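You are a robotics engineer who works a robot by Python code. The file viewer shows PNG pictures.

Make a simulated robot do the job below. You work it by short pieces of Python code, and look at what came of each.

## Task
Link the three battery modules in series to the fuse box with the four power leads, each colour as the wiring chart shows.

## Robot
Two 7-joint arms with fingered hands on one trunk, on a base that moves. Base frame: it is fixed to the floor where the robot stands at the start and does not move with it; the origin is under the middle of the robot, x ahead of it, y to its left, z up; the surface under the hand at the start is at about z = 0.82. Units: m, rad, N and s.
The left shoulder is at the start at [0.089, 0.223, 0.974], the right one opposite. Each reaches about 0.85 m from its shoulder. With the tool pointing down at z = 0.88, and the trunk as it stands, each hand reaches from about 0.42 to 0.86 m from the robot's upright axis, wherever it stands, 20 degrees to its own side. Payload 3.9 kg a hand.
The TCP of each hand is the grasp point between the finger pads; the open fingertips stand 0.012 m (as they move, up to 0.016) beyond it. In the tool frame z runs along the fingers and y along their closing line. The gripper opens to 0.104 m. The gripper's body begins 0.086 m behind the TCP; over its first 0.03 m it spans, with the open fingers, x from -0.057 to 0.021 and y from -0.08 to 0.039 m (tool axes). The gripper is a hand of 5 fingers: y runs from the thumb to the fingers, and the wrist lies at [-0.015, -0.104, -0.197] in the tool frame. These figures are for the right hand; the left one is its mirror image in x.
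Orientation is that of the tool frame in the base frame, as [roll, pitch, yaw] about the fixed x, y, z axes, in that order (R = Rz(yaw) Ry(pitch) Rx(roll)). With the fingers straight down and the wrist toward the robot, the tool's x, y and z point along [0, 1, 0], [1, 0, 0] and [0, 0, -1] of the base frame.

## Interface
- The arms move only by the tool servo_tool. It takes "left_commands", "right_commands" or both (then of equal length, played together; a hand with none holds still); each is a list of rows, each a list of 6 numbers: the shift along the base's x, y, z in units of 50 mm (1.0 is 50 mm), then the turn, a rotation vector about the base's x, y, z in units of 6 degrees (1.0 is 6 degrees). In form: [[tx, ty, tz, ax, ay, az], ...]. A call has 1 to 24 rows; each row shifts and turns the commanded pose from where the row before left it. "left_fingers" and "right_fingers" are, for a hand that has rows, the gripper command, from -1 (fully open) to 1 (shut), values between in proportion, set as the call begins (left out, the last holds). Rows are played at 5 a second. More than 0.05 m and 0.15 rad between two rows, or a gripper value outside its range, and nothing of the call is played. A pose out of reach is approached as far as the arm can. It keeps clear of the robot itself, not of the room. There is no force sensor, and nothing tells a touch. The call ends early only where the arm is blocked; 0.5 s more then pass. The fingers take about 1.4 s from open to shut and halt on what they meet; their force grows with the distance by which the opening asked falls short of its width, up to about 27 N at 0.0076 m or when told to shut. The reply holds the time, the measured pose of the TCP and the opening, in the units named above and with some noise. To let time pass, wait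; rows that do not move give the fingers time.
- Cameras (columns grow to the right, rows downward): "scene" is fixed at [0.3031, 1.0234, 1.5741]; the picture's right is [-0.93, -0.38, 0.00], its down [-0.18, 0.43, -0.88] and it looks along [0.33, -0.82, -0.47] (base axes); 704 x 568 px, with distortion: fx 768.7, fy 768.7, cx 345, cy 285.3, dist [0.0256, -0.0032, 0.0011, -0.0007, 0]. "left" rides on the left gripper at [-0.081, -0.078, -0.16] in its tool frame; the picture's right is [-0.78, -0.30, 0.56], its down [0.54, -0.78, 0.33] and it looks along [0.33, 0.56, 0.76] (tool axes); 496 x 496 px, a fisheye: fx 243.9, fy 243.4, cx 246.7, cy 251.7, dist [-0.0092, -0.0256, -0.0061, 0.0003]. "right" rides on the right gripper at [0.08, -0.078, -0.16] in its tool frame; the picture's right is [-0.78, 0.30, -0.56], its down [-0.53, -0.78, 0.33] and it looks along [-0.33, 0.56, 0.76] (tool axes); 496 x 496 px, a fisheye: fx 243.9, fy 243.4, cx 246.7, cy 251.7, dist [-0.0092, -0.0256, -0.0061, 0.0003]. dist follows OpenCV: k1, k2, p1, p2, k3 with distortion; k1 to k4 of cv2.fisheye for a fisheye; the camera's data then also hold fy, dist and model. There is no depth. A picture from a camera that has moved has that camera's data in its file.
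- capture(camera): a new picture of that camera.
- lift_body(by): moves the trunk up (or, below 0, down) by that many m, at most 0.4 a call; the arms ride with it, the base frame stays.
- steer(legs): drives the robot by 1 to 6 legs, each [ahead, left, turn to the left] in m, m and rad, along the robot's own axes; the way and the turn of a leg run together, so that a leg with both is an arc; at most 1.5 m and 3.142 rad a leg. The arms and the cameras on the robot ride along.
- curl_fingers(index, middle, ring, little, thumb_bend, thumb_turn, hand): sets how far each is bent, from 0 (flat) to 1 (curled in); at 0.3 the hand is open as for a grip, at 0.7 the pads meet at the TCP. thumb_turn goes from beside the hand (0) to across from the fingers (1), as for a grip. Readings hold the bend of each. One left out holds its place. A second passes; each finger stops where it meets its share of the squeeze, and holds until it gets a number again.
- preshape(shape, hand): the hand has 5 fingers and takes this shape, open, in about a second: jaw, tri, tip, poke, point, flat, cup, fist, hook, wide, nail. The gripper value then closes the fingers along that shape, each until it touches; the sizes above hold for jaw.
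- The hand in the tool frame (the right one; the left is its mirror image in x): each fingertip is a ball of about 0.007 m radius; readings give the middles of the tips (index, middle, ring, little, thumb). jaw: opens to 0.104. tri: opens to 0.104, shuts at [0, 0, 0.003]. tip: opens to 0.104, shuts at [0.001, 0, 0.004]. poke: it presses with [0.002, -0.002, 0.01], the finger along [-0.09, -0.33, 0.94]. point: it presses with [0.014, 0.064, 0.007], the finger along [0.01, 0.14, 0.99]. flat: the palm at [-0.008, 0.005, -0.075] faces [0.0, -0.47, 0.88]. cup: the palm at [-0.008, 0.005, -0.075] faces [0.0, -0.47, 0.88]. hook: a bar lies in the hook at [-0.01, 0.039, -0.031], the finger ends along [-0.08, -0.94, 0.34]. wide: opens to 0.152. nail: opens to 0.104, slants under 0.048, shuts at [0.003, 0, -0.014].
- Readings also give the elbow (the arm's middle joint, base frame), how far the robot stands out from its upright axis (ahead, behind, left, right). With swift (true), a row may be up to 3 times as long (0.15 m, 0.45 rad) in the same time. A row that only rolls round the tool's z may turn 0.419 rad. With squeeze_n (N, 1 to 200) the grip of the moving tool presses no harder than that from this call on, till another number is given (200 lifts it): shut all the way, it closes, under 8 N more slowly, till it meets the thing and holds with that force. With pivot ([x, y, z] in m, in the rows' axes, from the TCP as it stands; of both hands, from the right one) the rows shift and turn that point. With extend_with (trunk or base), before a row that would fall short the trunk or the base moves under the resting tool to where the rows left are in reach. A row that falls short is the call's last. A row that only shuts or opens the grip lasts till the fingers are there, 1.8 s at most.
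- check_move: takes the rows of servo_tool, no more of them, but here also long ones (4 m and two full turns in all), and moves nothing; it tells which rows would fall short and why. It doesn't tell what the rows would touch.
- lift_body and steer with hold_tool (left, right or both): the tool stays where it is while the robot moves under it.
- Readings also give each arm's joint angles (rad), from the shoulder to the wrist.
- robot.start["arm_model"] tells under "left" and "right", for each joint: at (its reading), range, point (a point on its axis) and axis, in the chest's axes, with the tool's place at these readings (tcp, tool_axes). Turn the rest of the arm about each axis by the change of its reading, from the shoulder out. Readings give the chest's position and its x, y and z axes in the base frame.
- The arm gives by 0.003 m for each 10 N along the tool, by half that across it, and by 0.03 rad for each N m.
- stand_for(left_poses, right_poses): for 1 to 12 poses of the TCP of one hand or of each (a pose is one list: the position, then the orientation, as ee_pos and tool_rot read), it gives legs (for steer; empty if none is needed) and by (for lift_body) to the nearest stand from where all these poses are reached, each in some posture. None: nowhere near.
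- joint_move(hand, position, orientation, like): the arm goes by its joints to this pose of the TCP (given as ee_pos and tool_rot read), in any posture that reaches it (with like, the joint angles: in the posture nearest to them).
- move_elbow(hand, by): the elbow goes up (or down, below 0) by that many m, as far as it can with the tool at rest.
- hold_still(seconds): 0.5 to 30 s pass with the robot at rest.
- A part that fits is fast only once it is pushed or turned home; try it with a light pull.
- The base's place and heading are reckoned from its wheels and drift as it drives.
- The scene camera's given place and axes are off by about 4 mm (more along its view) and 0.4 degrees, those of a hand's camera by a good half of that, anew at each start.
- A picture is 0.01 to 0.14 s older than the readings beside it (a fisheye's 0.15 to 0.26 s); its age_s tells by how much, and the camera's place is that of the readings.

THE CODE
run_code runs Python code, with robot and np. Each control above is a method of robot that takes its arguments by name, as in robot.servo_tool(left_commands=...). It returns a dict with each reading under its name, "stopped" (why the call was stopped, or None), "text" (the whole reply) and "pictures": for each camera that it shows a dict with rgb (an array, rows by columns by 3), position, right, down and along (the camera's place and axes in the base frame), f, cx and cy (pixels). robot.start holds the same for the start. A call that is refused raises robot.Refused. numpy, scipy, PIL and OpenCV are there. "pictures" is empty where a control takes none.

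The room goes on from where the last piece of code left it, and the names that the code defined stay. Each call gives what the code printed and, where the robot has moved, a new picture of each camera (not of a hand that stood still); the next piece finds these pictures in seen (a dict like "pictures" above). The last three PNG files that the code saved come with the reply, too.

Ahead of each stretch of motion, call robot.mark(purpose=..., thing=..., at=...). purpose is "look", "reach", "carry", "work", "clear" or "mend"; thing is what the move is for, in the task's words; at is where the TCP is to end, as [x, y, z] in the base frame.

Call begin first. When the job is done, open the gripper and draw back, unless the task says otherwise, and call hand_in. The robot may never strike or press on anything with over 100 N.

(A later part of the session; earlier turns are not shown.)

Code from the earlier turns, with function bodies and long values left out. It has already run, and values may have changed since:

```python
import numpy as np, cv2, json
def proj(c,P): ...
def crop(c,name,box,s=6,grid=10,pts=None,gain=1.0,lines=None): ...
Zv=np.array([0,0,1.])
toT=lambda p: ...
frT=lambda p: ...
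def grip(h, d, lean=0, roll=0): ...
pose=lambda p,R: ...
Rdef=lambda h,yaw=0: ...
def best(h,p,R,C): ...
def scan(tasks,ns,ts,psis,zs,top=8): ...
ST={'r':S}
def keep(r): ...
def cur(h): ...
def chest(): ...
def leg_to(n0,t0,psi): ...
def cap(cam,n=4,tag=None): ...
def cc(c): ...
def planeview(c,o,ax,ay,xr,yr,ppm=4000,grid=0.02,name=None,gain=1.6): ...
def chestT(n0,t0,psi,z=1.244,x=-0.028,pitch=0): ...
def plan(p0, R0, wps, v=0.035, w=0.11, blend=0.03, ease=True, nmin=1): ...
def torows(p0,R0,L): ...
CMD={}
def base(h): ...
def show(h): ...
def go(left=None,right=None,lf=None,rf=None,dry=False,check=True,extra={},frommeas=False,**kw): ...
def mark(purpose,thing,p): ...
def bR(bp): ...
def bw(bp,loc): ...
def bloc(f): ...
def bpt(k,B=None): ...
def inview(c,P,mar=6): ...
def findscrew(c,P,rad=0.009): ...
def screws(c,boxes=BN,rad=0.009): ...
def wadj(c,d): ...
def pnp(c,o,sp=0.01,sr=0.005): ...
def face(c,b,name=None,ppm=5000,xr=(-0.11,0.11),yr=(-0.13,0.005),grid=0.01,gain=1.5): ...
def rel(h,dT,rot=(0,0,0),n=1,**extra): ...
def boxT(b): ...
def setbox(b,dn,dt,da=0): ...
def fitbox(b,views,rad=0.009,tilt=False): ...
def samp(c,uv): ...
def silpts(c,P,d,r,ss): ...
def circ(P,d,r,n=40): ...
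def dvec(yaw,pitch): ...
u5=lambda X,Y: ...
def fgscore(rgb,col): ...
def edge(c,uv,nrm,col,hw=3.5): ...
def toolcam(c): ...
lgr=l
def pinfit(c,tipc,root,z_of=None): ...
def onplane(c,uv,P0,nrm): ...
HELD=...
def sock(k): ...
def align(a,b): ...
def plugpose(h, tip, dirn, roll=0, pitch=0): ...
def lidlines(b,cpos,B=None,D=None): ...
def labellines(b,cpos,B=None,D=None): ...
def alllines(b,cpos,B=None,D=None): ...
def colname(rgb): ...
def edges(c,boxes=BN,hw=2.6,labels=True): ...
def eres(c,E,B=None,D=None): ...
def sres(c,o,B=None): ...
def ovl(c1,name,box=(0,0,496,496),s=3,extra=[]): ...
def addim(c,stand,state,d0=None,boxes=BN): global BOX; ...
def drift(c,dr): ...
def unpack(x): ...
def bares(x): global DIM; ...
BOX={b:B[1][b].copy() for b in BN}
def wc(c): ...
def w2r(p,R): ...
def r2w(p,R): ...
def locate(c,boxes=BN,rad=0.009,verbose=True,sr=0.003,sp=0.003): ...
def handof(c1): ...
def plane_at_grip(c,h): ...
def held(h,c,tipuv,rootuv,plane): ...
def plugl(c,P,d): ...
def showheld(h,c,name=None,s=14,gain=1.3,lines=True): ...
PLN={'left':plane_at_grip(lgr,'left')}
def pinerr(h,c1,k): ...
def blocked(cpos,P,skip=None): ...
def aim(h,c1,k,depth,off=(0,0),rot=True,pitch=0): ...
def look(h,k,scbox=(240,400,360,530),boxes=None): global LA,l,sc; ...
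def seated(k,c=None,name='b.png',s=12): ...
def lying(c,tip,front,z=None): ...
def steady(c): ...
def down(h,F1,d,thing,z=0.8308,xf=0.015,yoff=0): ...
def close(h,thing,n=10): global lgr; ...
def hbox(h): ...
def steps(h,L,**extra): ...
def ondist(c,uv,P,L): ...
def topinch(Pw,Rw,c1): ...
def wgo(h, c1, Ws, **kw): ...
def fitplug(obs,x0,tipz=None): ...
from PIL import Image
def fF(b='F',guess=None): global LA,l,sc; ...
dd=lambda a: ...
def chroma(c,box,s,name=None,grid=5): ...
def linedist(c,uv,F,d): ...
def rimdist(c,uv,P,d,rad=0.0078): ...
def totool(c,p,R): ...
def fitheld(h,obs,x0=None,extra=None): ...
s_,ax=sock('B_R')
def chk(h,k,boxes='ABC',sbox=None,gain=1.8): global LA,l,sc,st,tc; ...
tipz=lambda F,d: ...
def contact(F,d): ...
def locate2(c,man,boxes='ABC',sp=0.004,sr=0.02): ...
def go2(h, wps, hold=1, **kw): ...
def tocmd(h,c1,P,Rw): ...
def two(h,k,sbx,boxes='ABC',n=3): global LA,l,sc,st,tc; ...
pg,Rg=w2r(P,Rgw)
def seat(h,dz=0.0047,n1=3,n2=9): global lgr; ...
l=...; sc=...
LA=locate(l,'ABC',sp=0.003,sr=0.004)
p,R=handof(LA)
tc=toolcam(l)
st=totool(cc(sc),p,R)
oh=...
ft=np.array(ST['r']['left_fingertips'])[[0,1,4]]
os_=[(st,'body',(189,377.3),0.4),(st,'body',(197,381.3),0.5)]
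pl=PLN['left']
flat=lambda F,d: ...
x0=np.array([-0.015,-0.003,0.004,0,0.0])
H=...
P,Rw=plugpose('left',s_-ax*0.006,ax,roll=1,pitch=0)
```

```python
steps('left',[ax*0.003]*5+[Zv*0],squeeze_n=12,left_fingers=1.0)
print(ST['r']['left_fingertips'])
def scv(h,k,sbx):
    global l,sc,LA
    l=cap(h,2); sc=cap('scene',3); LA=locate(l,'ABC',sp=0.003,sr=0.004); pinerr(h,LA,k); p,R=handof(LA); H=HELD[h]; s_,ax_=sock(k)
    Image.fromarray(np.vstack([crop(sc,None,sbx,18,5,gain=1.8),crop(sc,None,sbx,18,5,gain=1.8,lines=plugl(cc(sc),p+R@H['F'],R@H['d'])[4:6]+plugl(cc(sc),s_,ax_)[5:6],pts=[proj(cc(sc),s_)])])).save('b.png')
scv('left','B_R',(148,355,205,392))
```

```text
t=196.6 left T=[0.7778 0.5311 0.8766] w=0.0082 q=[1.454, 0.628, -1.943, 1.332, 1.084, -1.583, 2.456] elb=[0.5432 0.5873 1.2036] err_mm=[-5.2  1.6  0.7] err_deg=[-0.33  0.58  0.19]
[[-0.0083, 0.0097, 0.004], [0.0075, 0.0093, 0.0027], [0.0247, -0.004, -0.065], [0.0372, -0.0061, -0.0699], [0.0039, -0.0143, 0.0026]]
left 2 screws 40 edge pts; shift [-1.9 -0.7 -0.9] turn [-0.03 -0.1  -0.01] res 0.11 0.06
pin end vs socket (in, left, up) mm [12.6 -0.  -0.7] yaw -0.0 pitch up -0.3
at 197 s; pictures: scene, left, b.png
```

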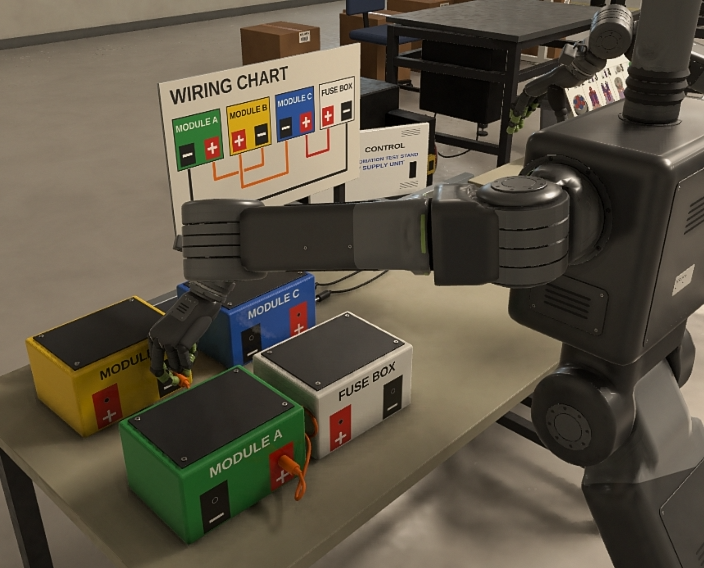

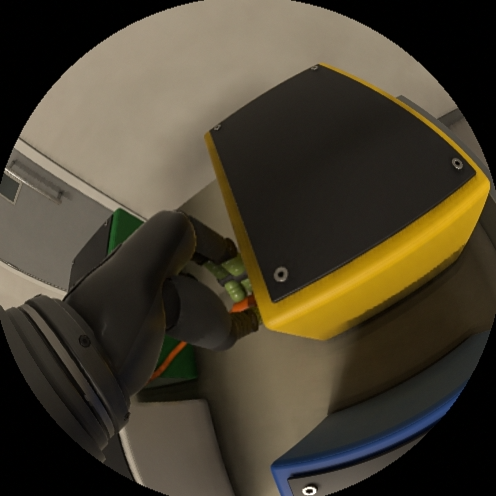

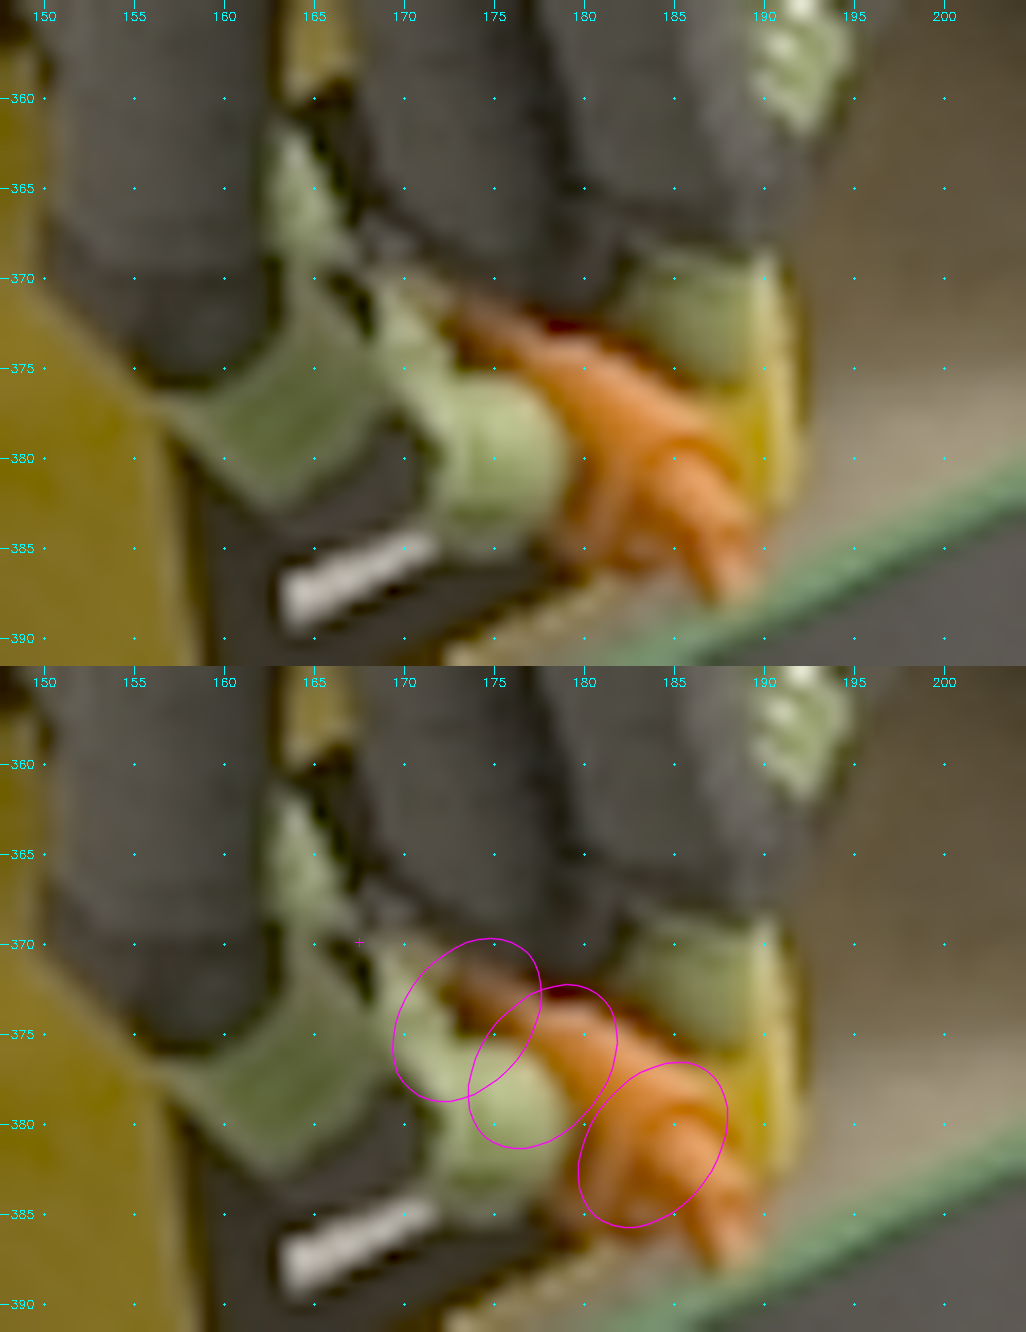

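```python
keep(robot.servo_tool(left_commands=[[0]*6],left_fingers=1.0,squeeze_n=17))
rel('left',[0.007,0,0],rot=(0,-3,0),n=4)
print(ST['r']['left_fingertips'])
scv('left','B_R',(148,355,205,392))
```

```text
t=198.5 left T=[0.7876 0.5289 0.8787] w=0.0077 q=[1.47, 0.634, -1.965, 1.353, 1.061, -1.546, 2.508] elb=[0.5411 0.5881 1.209 ] err_mm=[-2.4 -0.6  2.8] err_deg=[-0.29  0.2   0.17]
[[-0.0086, 0.005, 0.0025], [0.0087, 0.0102, 0.0039], [0.025, -0.0069, -0.0592], [0.0357, -0.0072, -0.0652], [-0.0003, -0.0127, 0.0022]]
left 5 screws 40 edge pts; shift [-0.1 -0.7 -1.4] turn [ 0.07  0.49 -0.1 ] res 0.62 0.09
pin end vs socket (in, left, up) mm [22.4 -1.4  3.1] yaw -0.2 pitch up 2.5
at 199 s; pictures: scene, left, b.png
```

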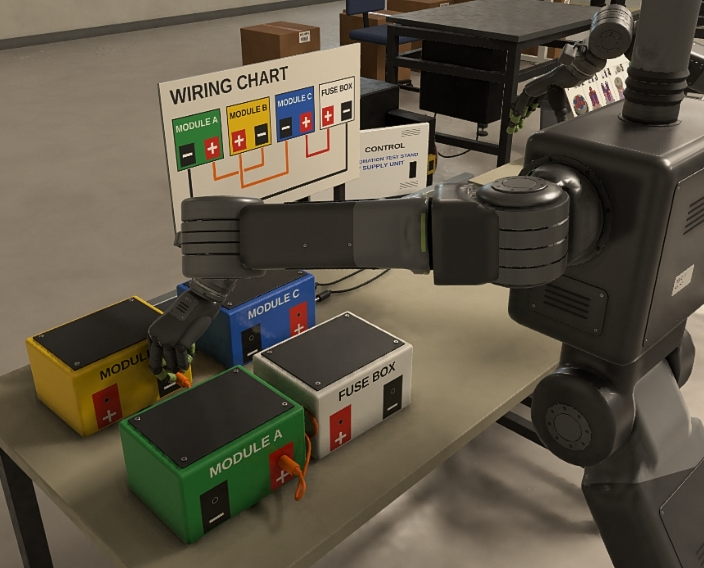

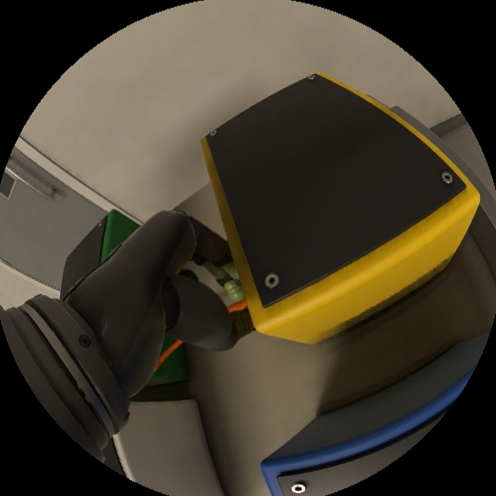

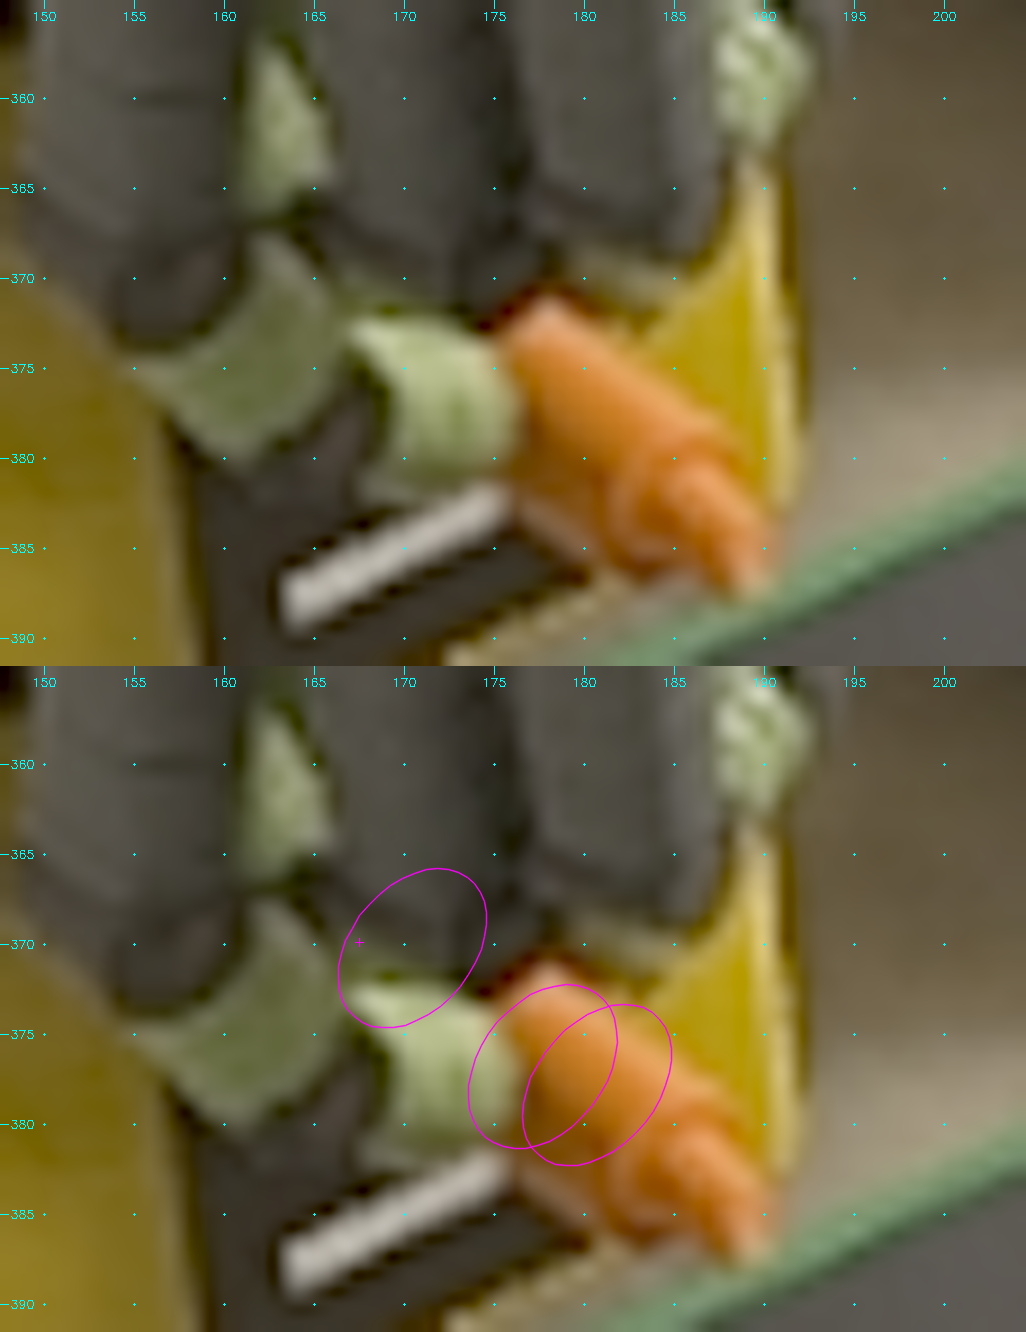

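```python
p,R=cur('left'); pc,Rc=CMD['left']
Rw=grip('left',ax,3,1); rear=s_-ax*0.0475; P=rear-Rw@np.array([0.004,-0.003,0.003]); pg,Rg=w2r(P,Rw); print(toT(P),toT(pg))
mark('mend','orange lead',pg)
rows=[[0.0]*6]+torows(pc,Rc,plan(pc,Rc,[(pg,Rg)],v=0.007,w=0.05))+[[0.0]*6]*2
keep(robot.servo_tool(left_commands=rows,left_fingers=0.42)); CMD['left']=(pg,Rg); show('left')
l=cap('left',3); sc=cap('scene',4); LA=locate(l,'ABC',sp=0.003,sr=0.004); p,R=handof(LA); print(toT(p),ST['r']['left_fingertips'])
Fw=s_-ax*0.0195
crop(l,'a.png',(215,255,305,325),12,5,gain=1.8,lines=plugl(LA,Fw,ax))
crop(sc,'b.png',(148,355,215,397),16,5,gain=1.8,lines=plugl(cc(sc),Fw,ax)[4:6])
```

```text
[0.7698 0.5295 0.8749] [0.7626 0.5295 0.8749]
t=201.5 left T=[0.7644 0.5287 0.8752] w=0.031 q=[1.47, 0.674, -1.965, 1.435, 1.07, -1.578, 2.503] elb=[0.536  0.5989 1.2066] err_mm=[ 1.8 -0.8  0.3] err_deg=[-0.22 -0.1   0.02]
left 2 screws 39 edge pts; shift [-0.1  0.3  0.6] turn [-0.03 -0.04  0.01] res 0.1 0.05
[0.7707 0.5293 0.8752] [[-0.0085, 0.0229, 0.0041], [0.0091, 0.0223, 0.0037], [0.0249, -0.0079, -0.0565], [0.0357, -0.0079, -0.0627], [0.0006, -0.0237, 0.0029]]
at 202 s; pictures: scene, left, a.png, b.png
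```

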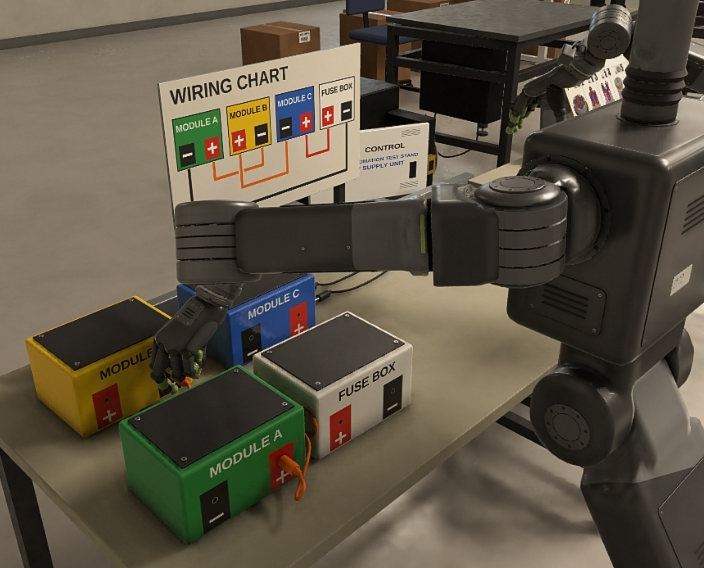

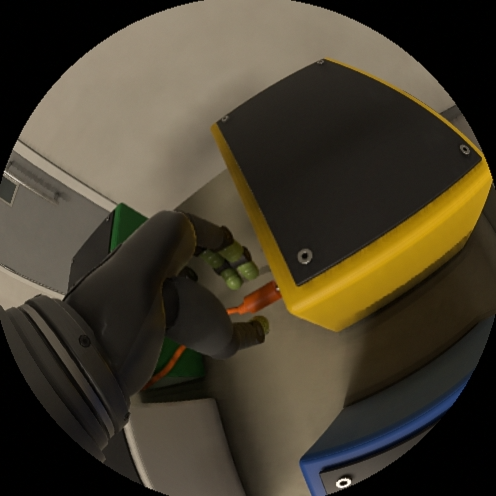

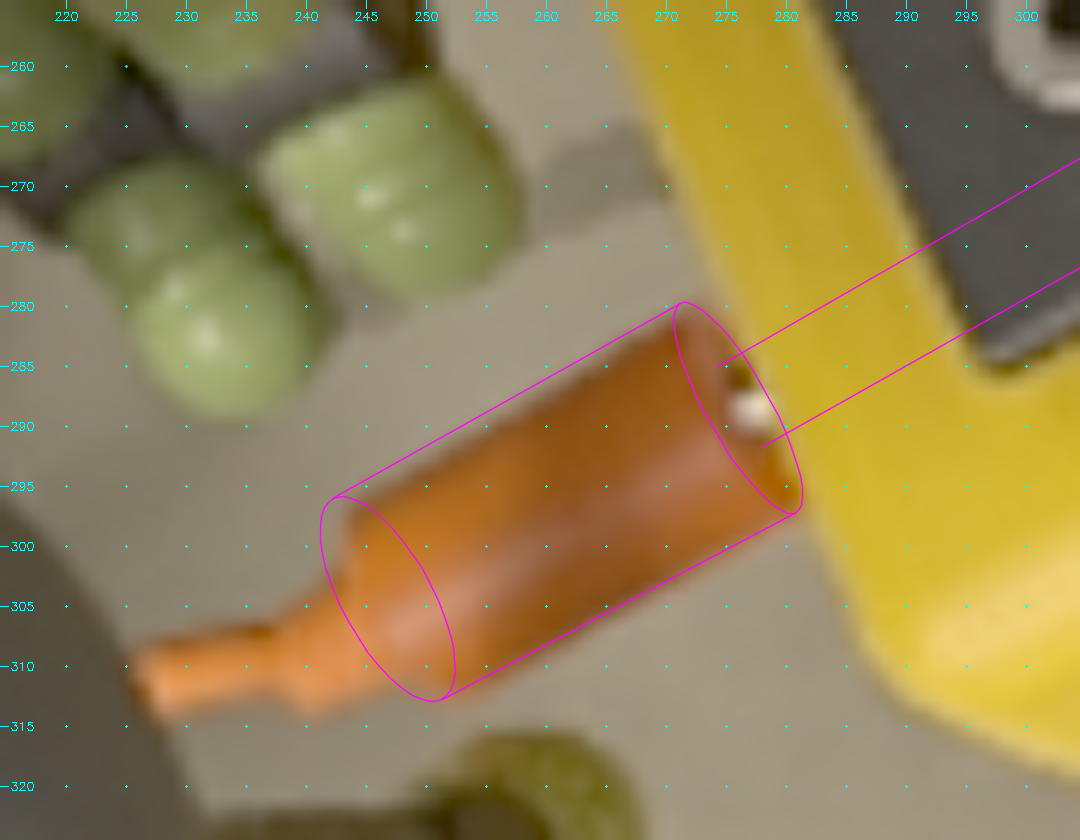

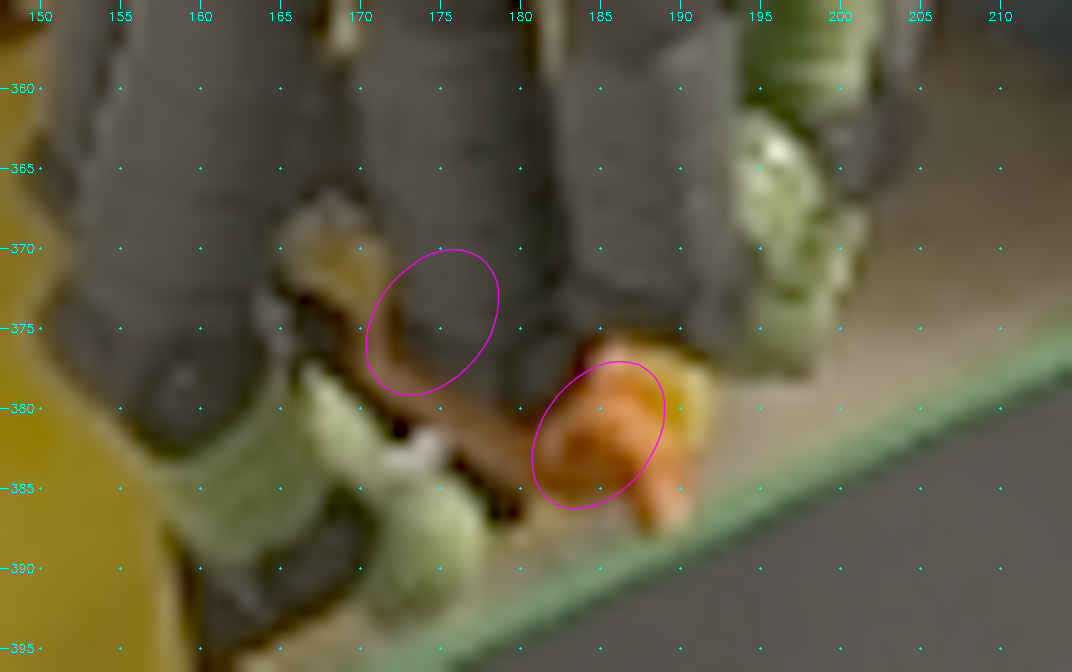

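```python
mark('work','orange lead',CMD['left'][0]+ax*0.02)
keep(robot.servo_tool(left_commands=[[0]*6],left_fingers=1.0,squeeze_n=14)); show('left'); print(ST['r']['left_fingertips'])
steps('left',[ax*0.003]*5+[Zv*0]); print(ST['r']['left_fingertips'])
scv('left','B_R',(148,355,205,392))
```

```text
t=203.1 left T=[0.7625 0.5299 0.875 ] w=0.0075 q=[1.47, 0.675, -1.965, 1.436, 1.07, -1.58, 2.503] elb=[0.5349 0.5996 1.2065] err_mm=[-0.1  0.5  0.1] err_deg=[-0.16 -0.21  0.08]
[[-0.0085, 0.0083, 0.0051], [0.0097, 0.0063, 0.0034], [0.0245, -0.0065, -0.0585], [0.0362, -0.0076, -0.0642], [-0.0005, -0.0156, 0.0019]]
t=204.5 left T=[0.7711 0.53   0.8759] w=0.0072 q=[1.461, 0.648, -1.955, 1.372, 1.082, -1.576, 2.464] elb=[0.5402 0.5923 1.2081] err_mm=[-6.5  0.5  1. ] err_deg=[-0.23  0.48  0.54]
[[-0.0098, 0.009, 0.0039], [0.0097, 0.0063, 0.0034], [0.025, -0.0051, -0.0644], [0.0359, -0.006, -0.0705], [0.0006, -0.0149, 0.0017]]
left 2 screws 39 edge pts; shift [ 1.6 -0.4  1.1] turn [-0.04 -0.11 -0.03] res 0.09 0.06
pin end vs socket (in, left, up) mm [ 6.1 -0.1 -1.8] yaw -0.9 pitch up -0.5
at 204 s; pictures: scene, left, b.png
```

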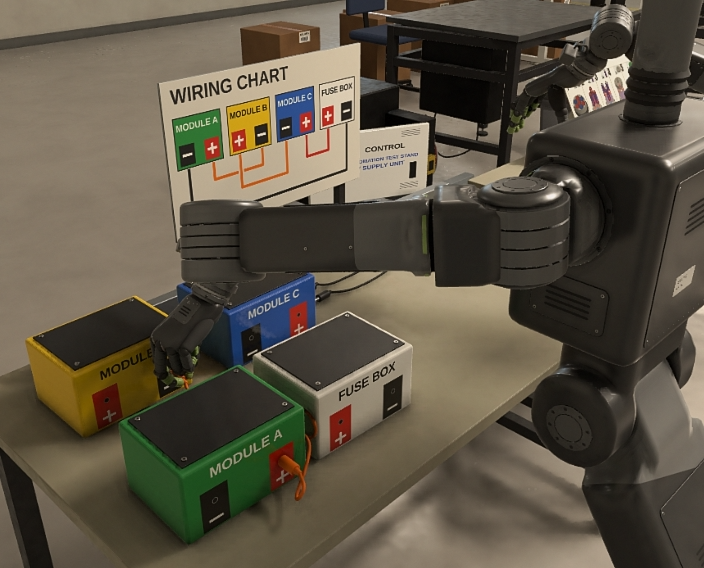

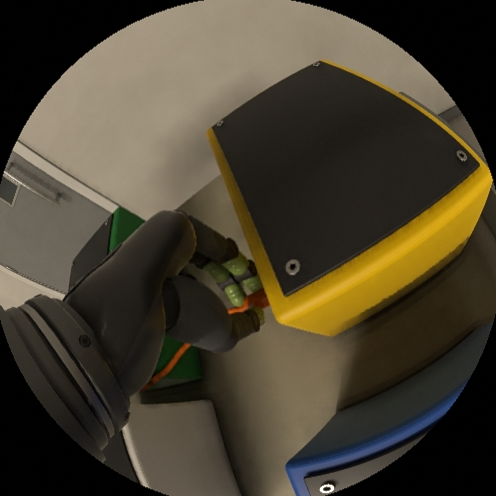

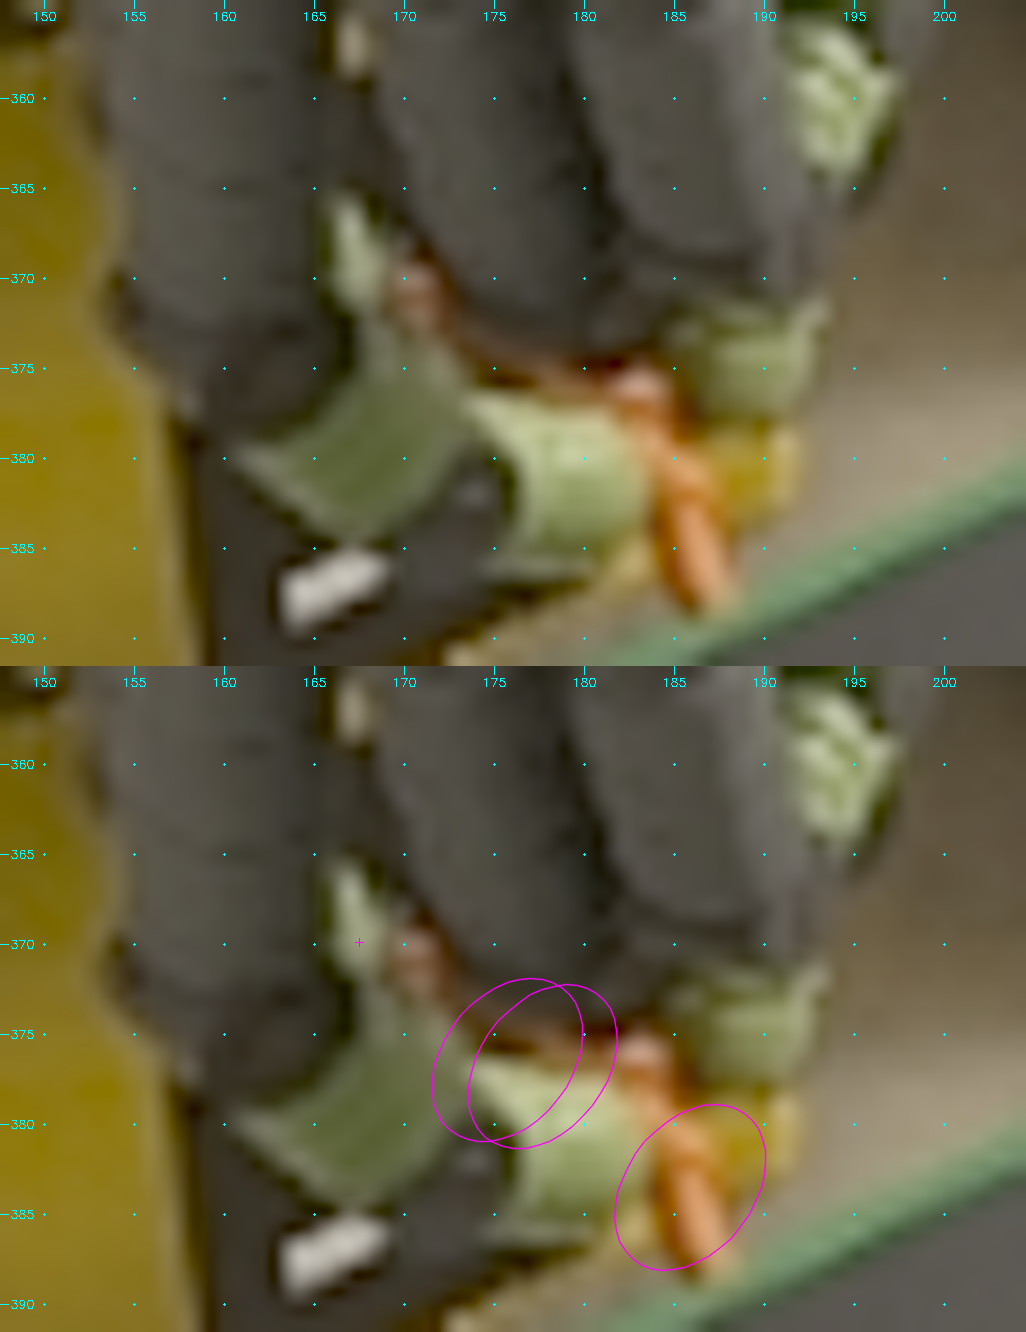

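```python
Bs=BOX['B'].copy(); fitbox('B',[cc(sc)]); BOX['B']=Bs
print(toT(handof(LA)[0]))
Image.fromarray(np.vstack([crop(l,None,(215,270,295,325),12,5,gain=1.8),crop(l,None,(215,270,295,325),12,5,gain=1.8,lines=plugl(LA,s_-ax*0.009,ax))])).save('a.png')
crop(sc,'b.png',(140,320,340,510),6,0,gain=1.6)
```

```text
B: centre [0.8873 0.5827] moved [-0.6  0.5] mm turned -0.16 tilt 0.0 [3] rms 0.17187687562971174
[0.7772 0.5304 0.8761]
at 204 s; pictures: a.png, b.png
```

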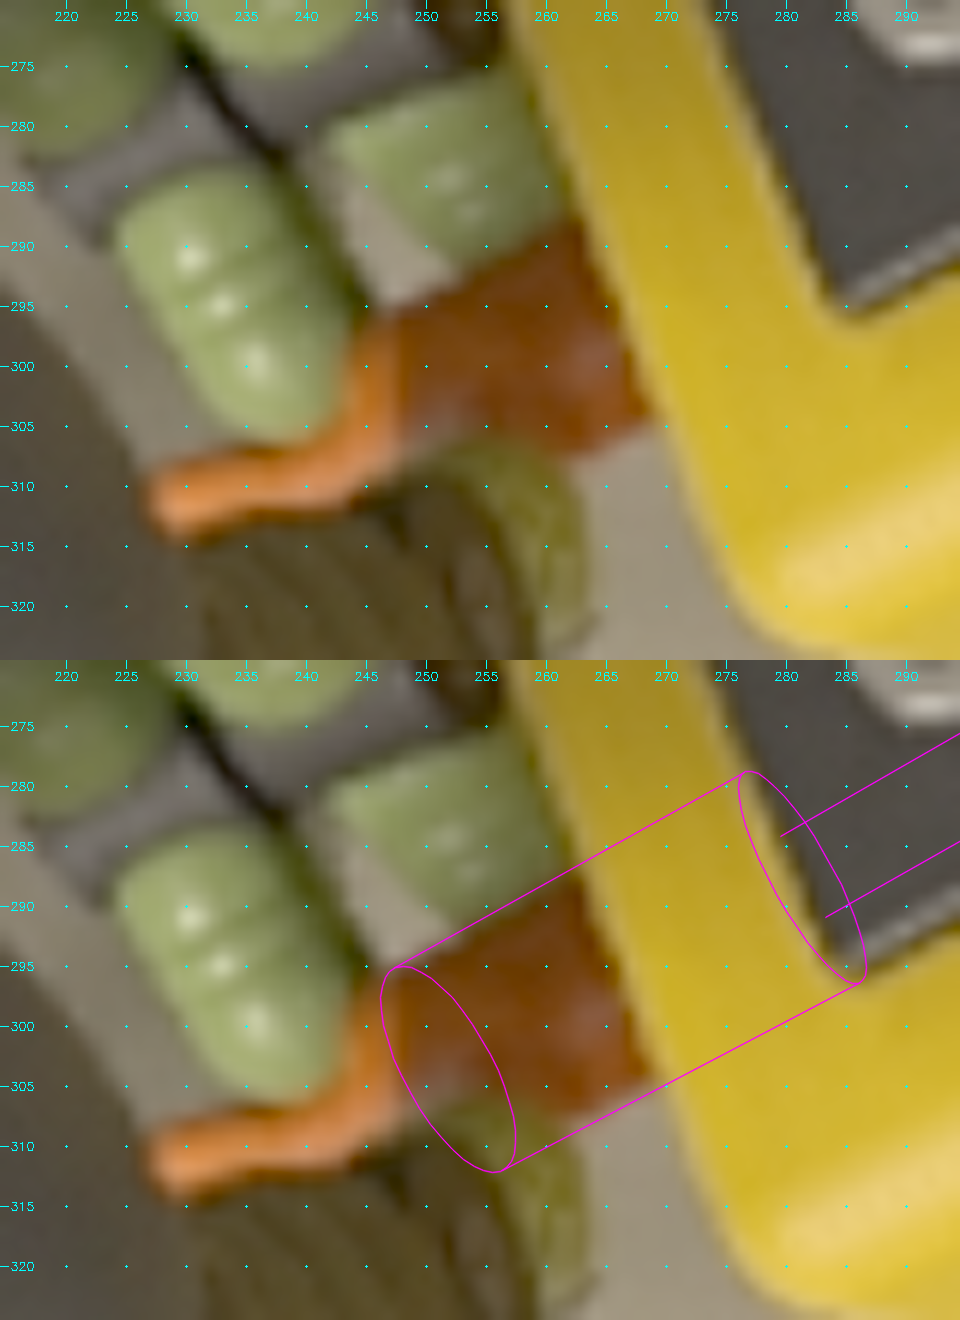

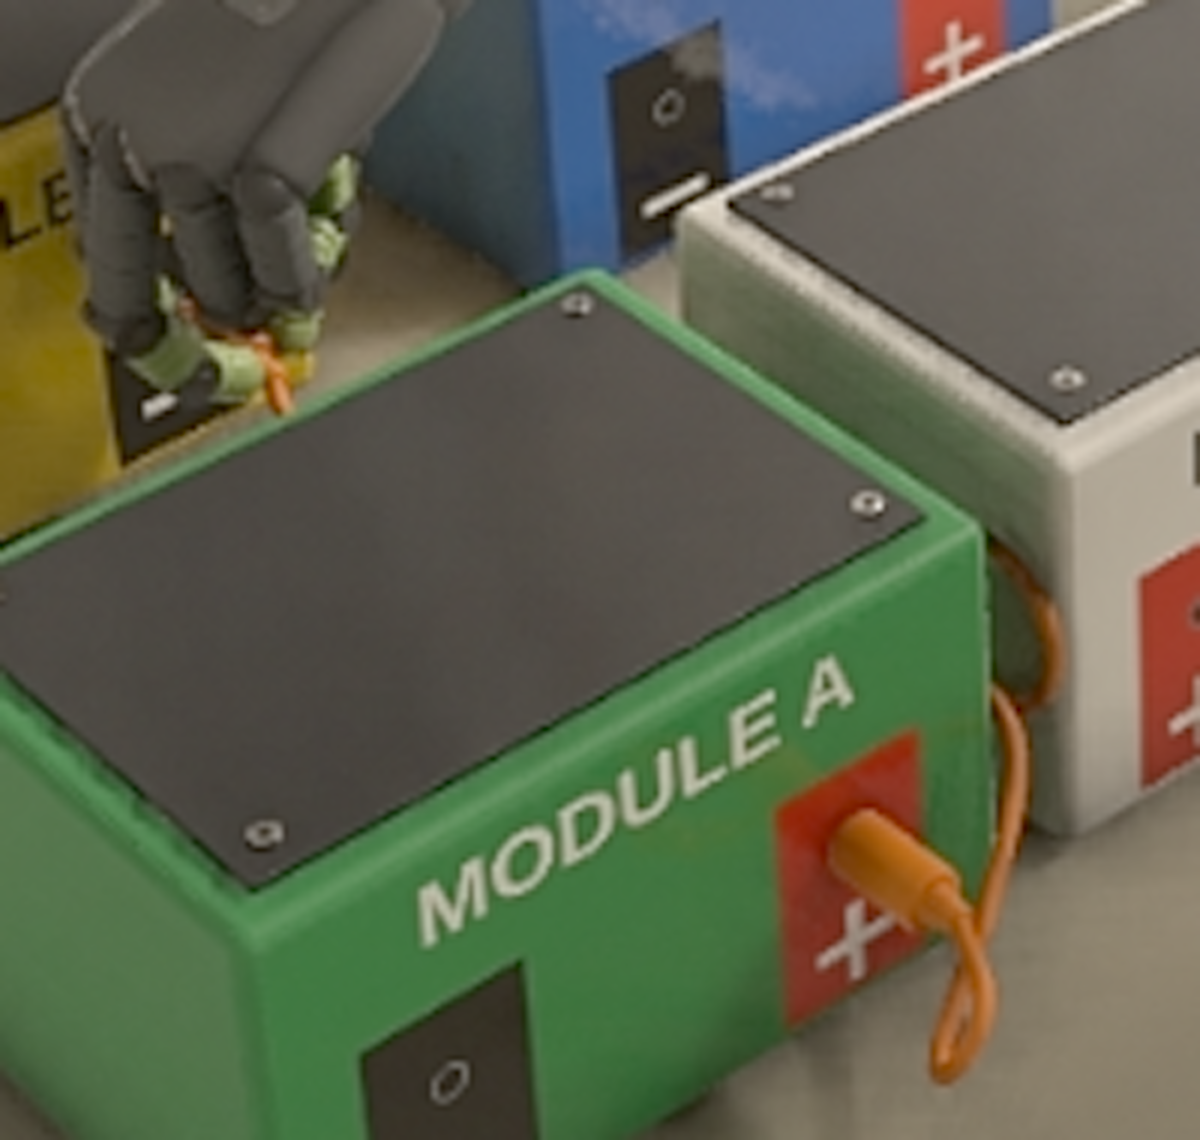

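```python
def depth(h,k,xr):
    # pin depth from the located hand, for a plug whose rear face is at tool |x|=xr behind the TCP
    p,R=handof(LA); s_,ax_=sock(k); print('TCP',toT(p),'depth mm',round(((p-s_)@ax_-xr+0.057)*1000,1))
rel('left',[0.009,0,-0.0005],rot=(0,-1,0),n=4); print(ST['r']['left_fingertips'])
keep(robot.servo_tool(left_commands=[[0]*6]))
scv('left','B_R',(148,355,205,392)); depth('left','B_R',0.003)
Bs=BOX['B'].copy(); fitbox('B',[cc(sc)]); BOX['B']=Bs
```

```text
t=205.7 left T=[0.7738 0.5318 0.876 ] w=0.0059 q=[1.454, 0.634, -1.95, 1.335, 1.086, -1.573, 2.447] elb=[0.5408 0.5896 1.1998] err_mm=[-12.8   2.3   1.6] err_deg=[-0.13  1.53  0.88]
[[-0.0093, 0.0077, 0.0054], [0.0086, 0.0048, 0.0028], [0.0249, -0.0042, -0.066], [0.0366, -0.0051, -0.0705], [0.0014, -0.016, 0.0028]]
left 3 screws 40 edge pts; shift [-0.7  0.9 -0.7] turn [-0.07 -0.08 -0.03] res 0.24 0.06
pin end vs socket (in, left, up) mm [12.3  0.8 -1. ] yaw -0.6 pitch up -0.2
TCP [0.7833 0.5312 0.8767] depth mm 23.9
B: centre [0.8875 0.5827] moved [-0.5  0.5] mm turned -0.07 tilt 0.0 [3] rms 0.2080216399115829
at 206 s; pictures: scene, left, b.png
```

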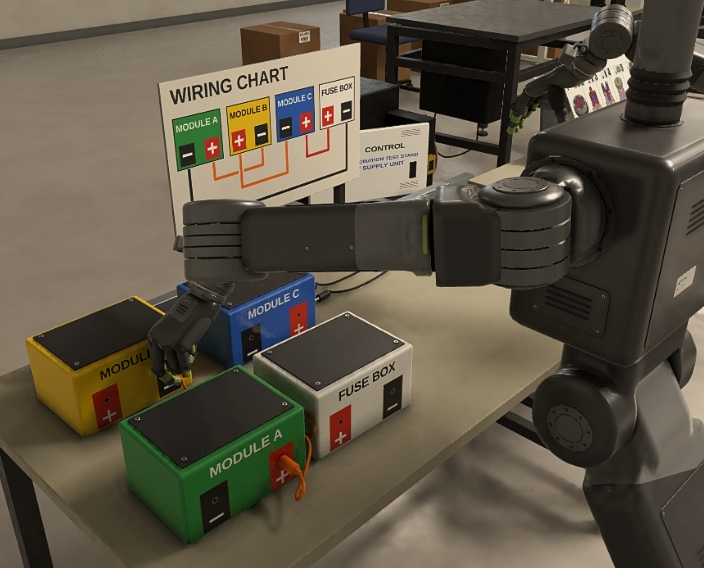

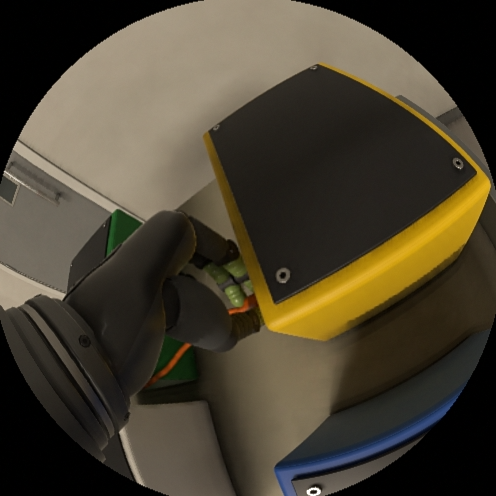

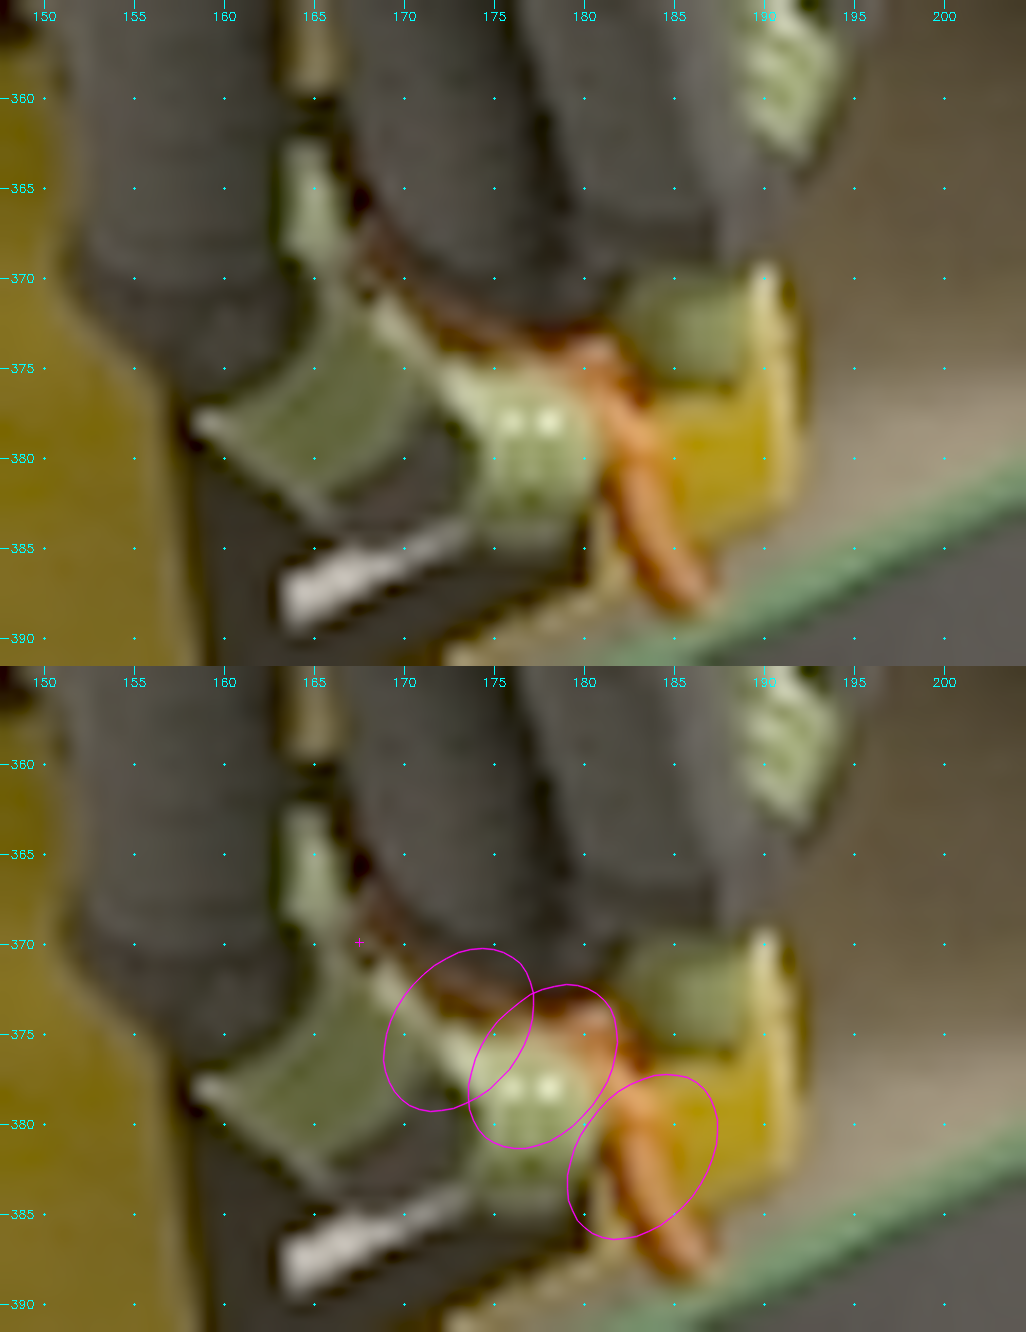

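```python
show('left'); lag=-(cur('left')[0]-CMD['left'][0])@ax; print(lag)
crop(l,'c.png',(215,270,295,325),12,5,gain=1.8,lines=plugl(LA,s_,ax))
steps('left',[-ax*(lag+0.003)/3]*3+[Zv*0]*2); print(ST['r']['left_fingertips'])
scv('left','B_R',(148,355,205,392)); depth('left','B_R',0.003)
Image.fromarray(np.vstack([crop(l,None,(215,270,295,325),12,5,gain=1.8),crop(l,None,(215,270,295,325),12,5,gain=1.8,lines=plugl(LA,s_,ax))])).save('a.png')
```

```text
t=206.3 left T=[0.7784 0.5316 0.8765] w=0.0055 q=[1.456, 0.632, -1.948, 1.332, 1.082, -1.569, 2.449] elb=[0.5408 0.5865 1.2023] err_mm=[-8.3  2.1  2.1] err_deg=[-0.    1.19  0.78]
0.008244927672472497
t=207.3 left T=[0.7773 0.5309 0.8767] w=0.005 q=[1.482, 0.649, -1.979, 1.382, 1.086, -1.557, 2.489] elb=[0.5376 0.5909 1.2095] err_mm=[1.9 1.4 2.3] err_deg=[-0.21  0.16  0.53]
[[-0.0104, 0.0092, 0.005], [0.0086, 0.0048, 0.0028], [0.0249, -0.0042, -0.066], [0.0366, -0.0051, -0.0705], [0.0003, -0.0147, 0.0023]]
left 4 screws 40 edge pts; shift [0.  0.6 0.7] turn [ 0.07 -0.04  0.  ] res 0.26 0.07
pin end vs socket (in, left, up) mm [13.  -0.2 -0. ] yaw -0.8 pitch up 0.8
TCP [0.7839 0.5303 0.877 ] depth mm 24.5
at 207 s; pictures: scene, c.png, b.png, a.png
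```

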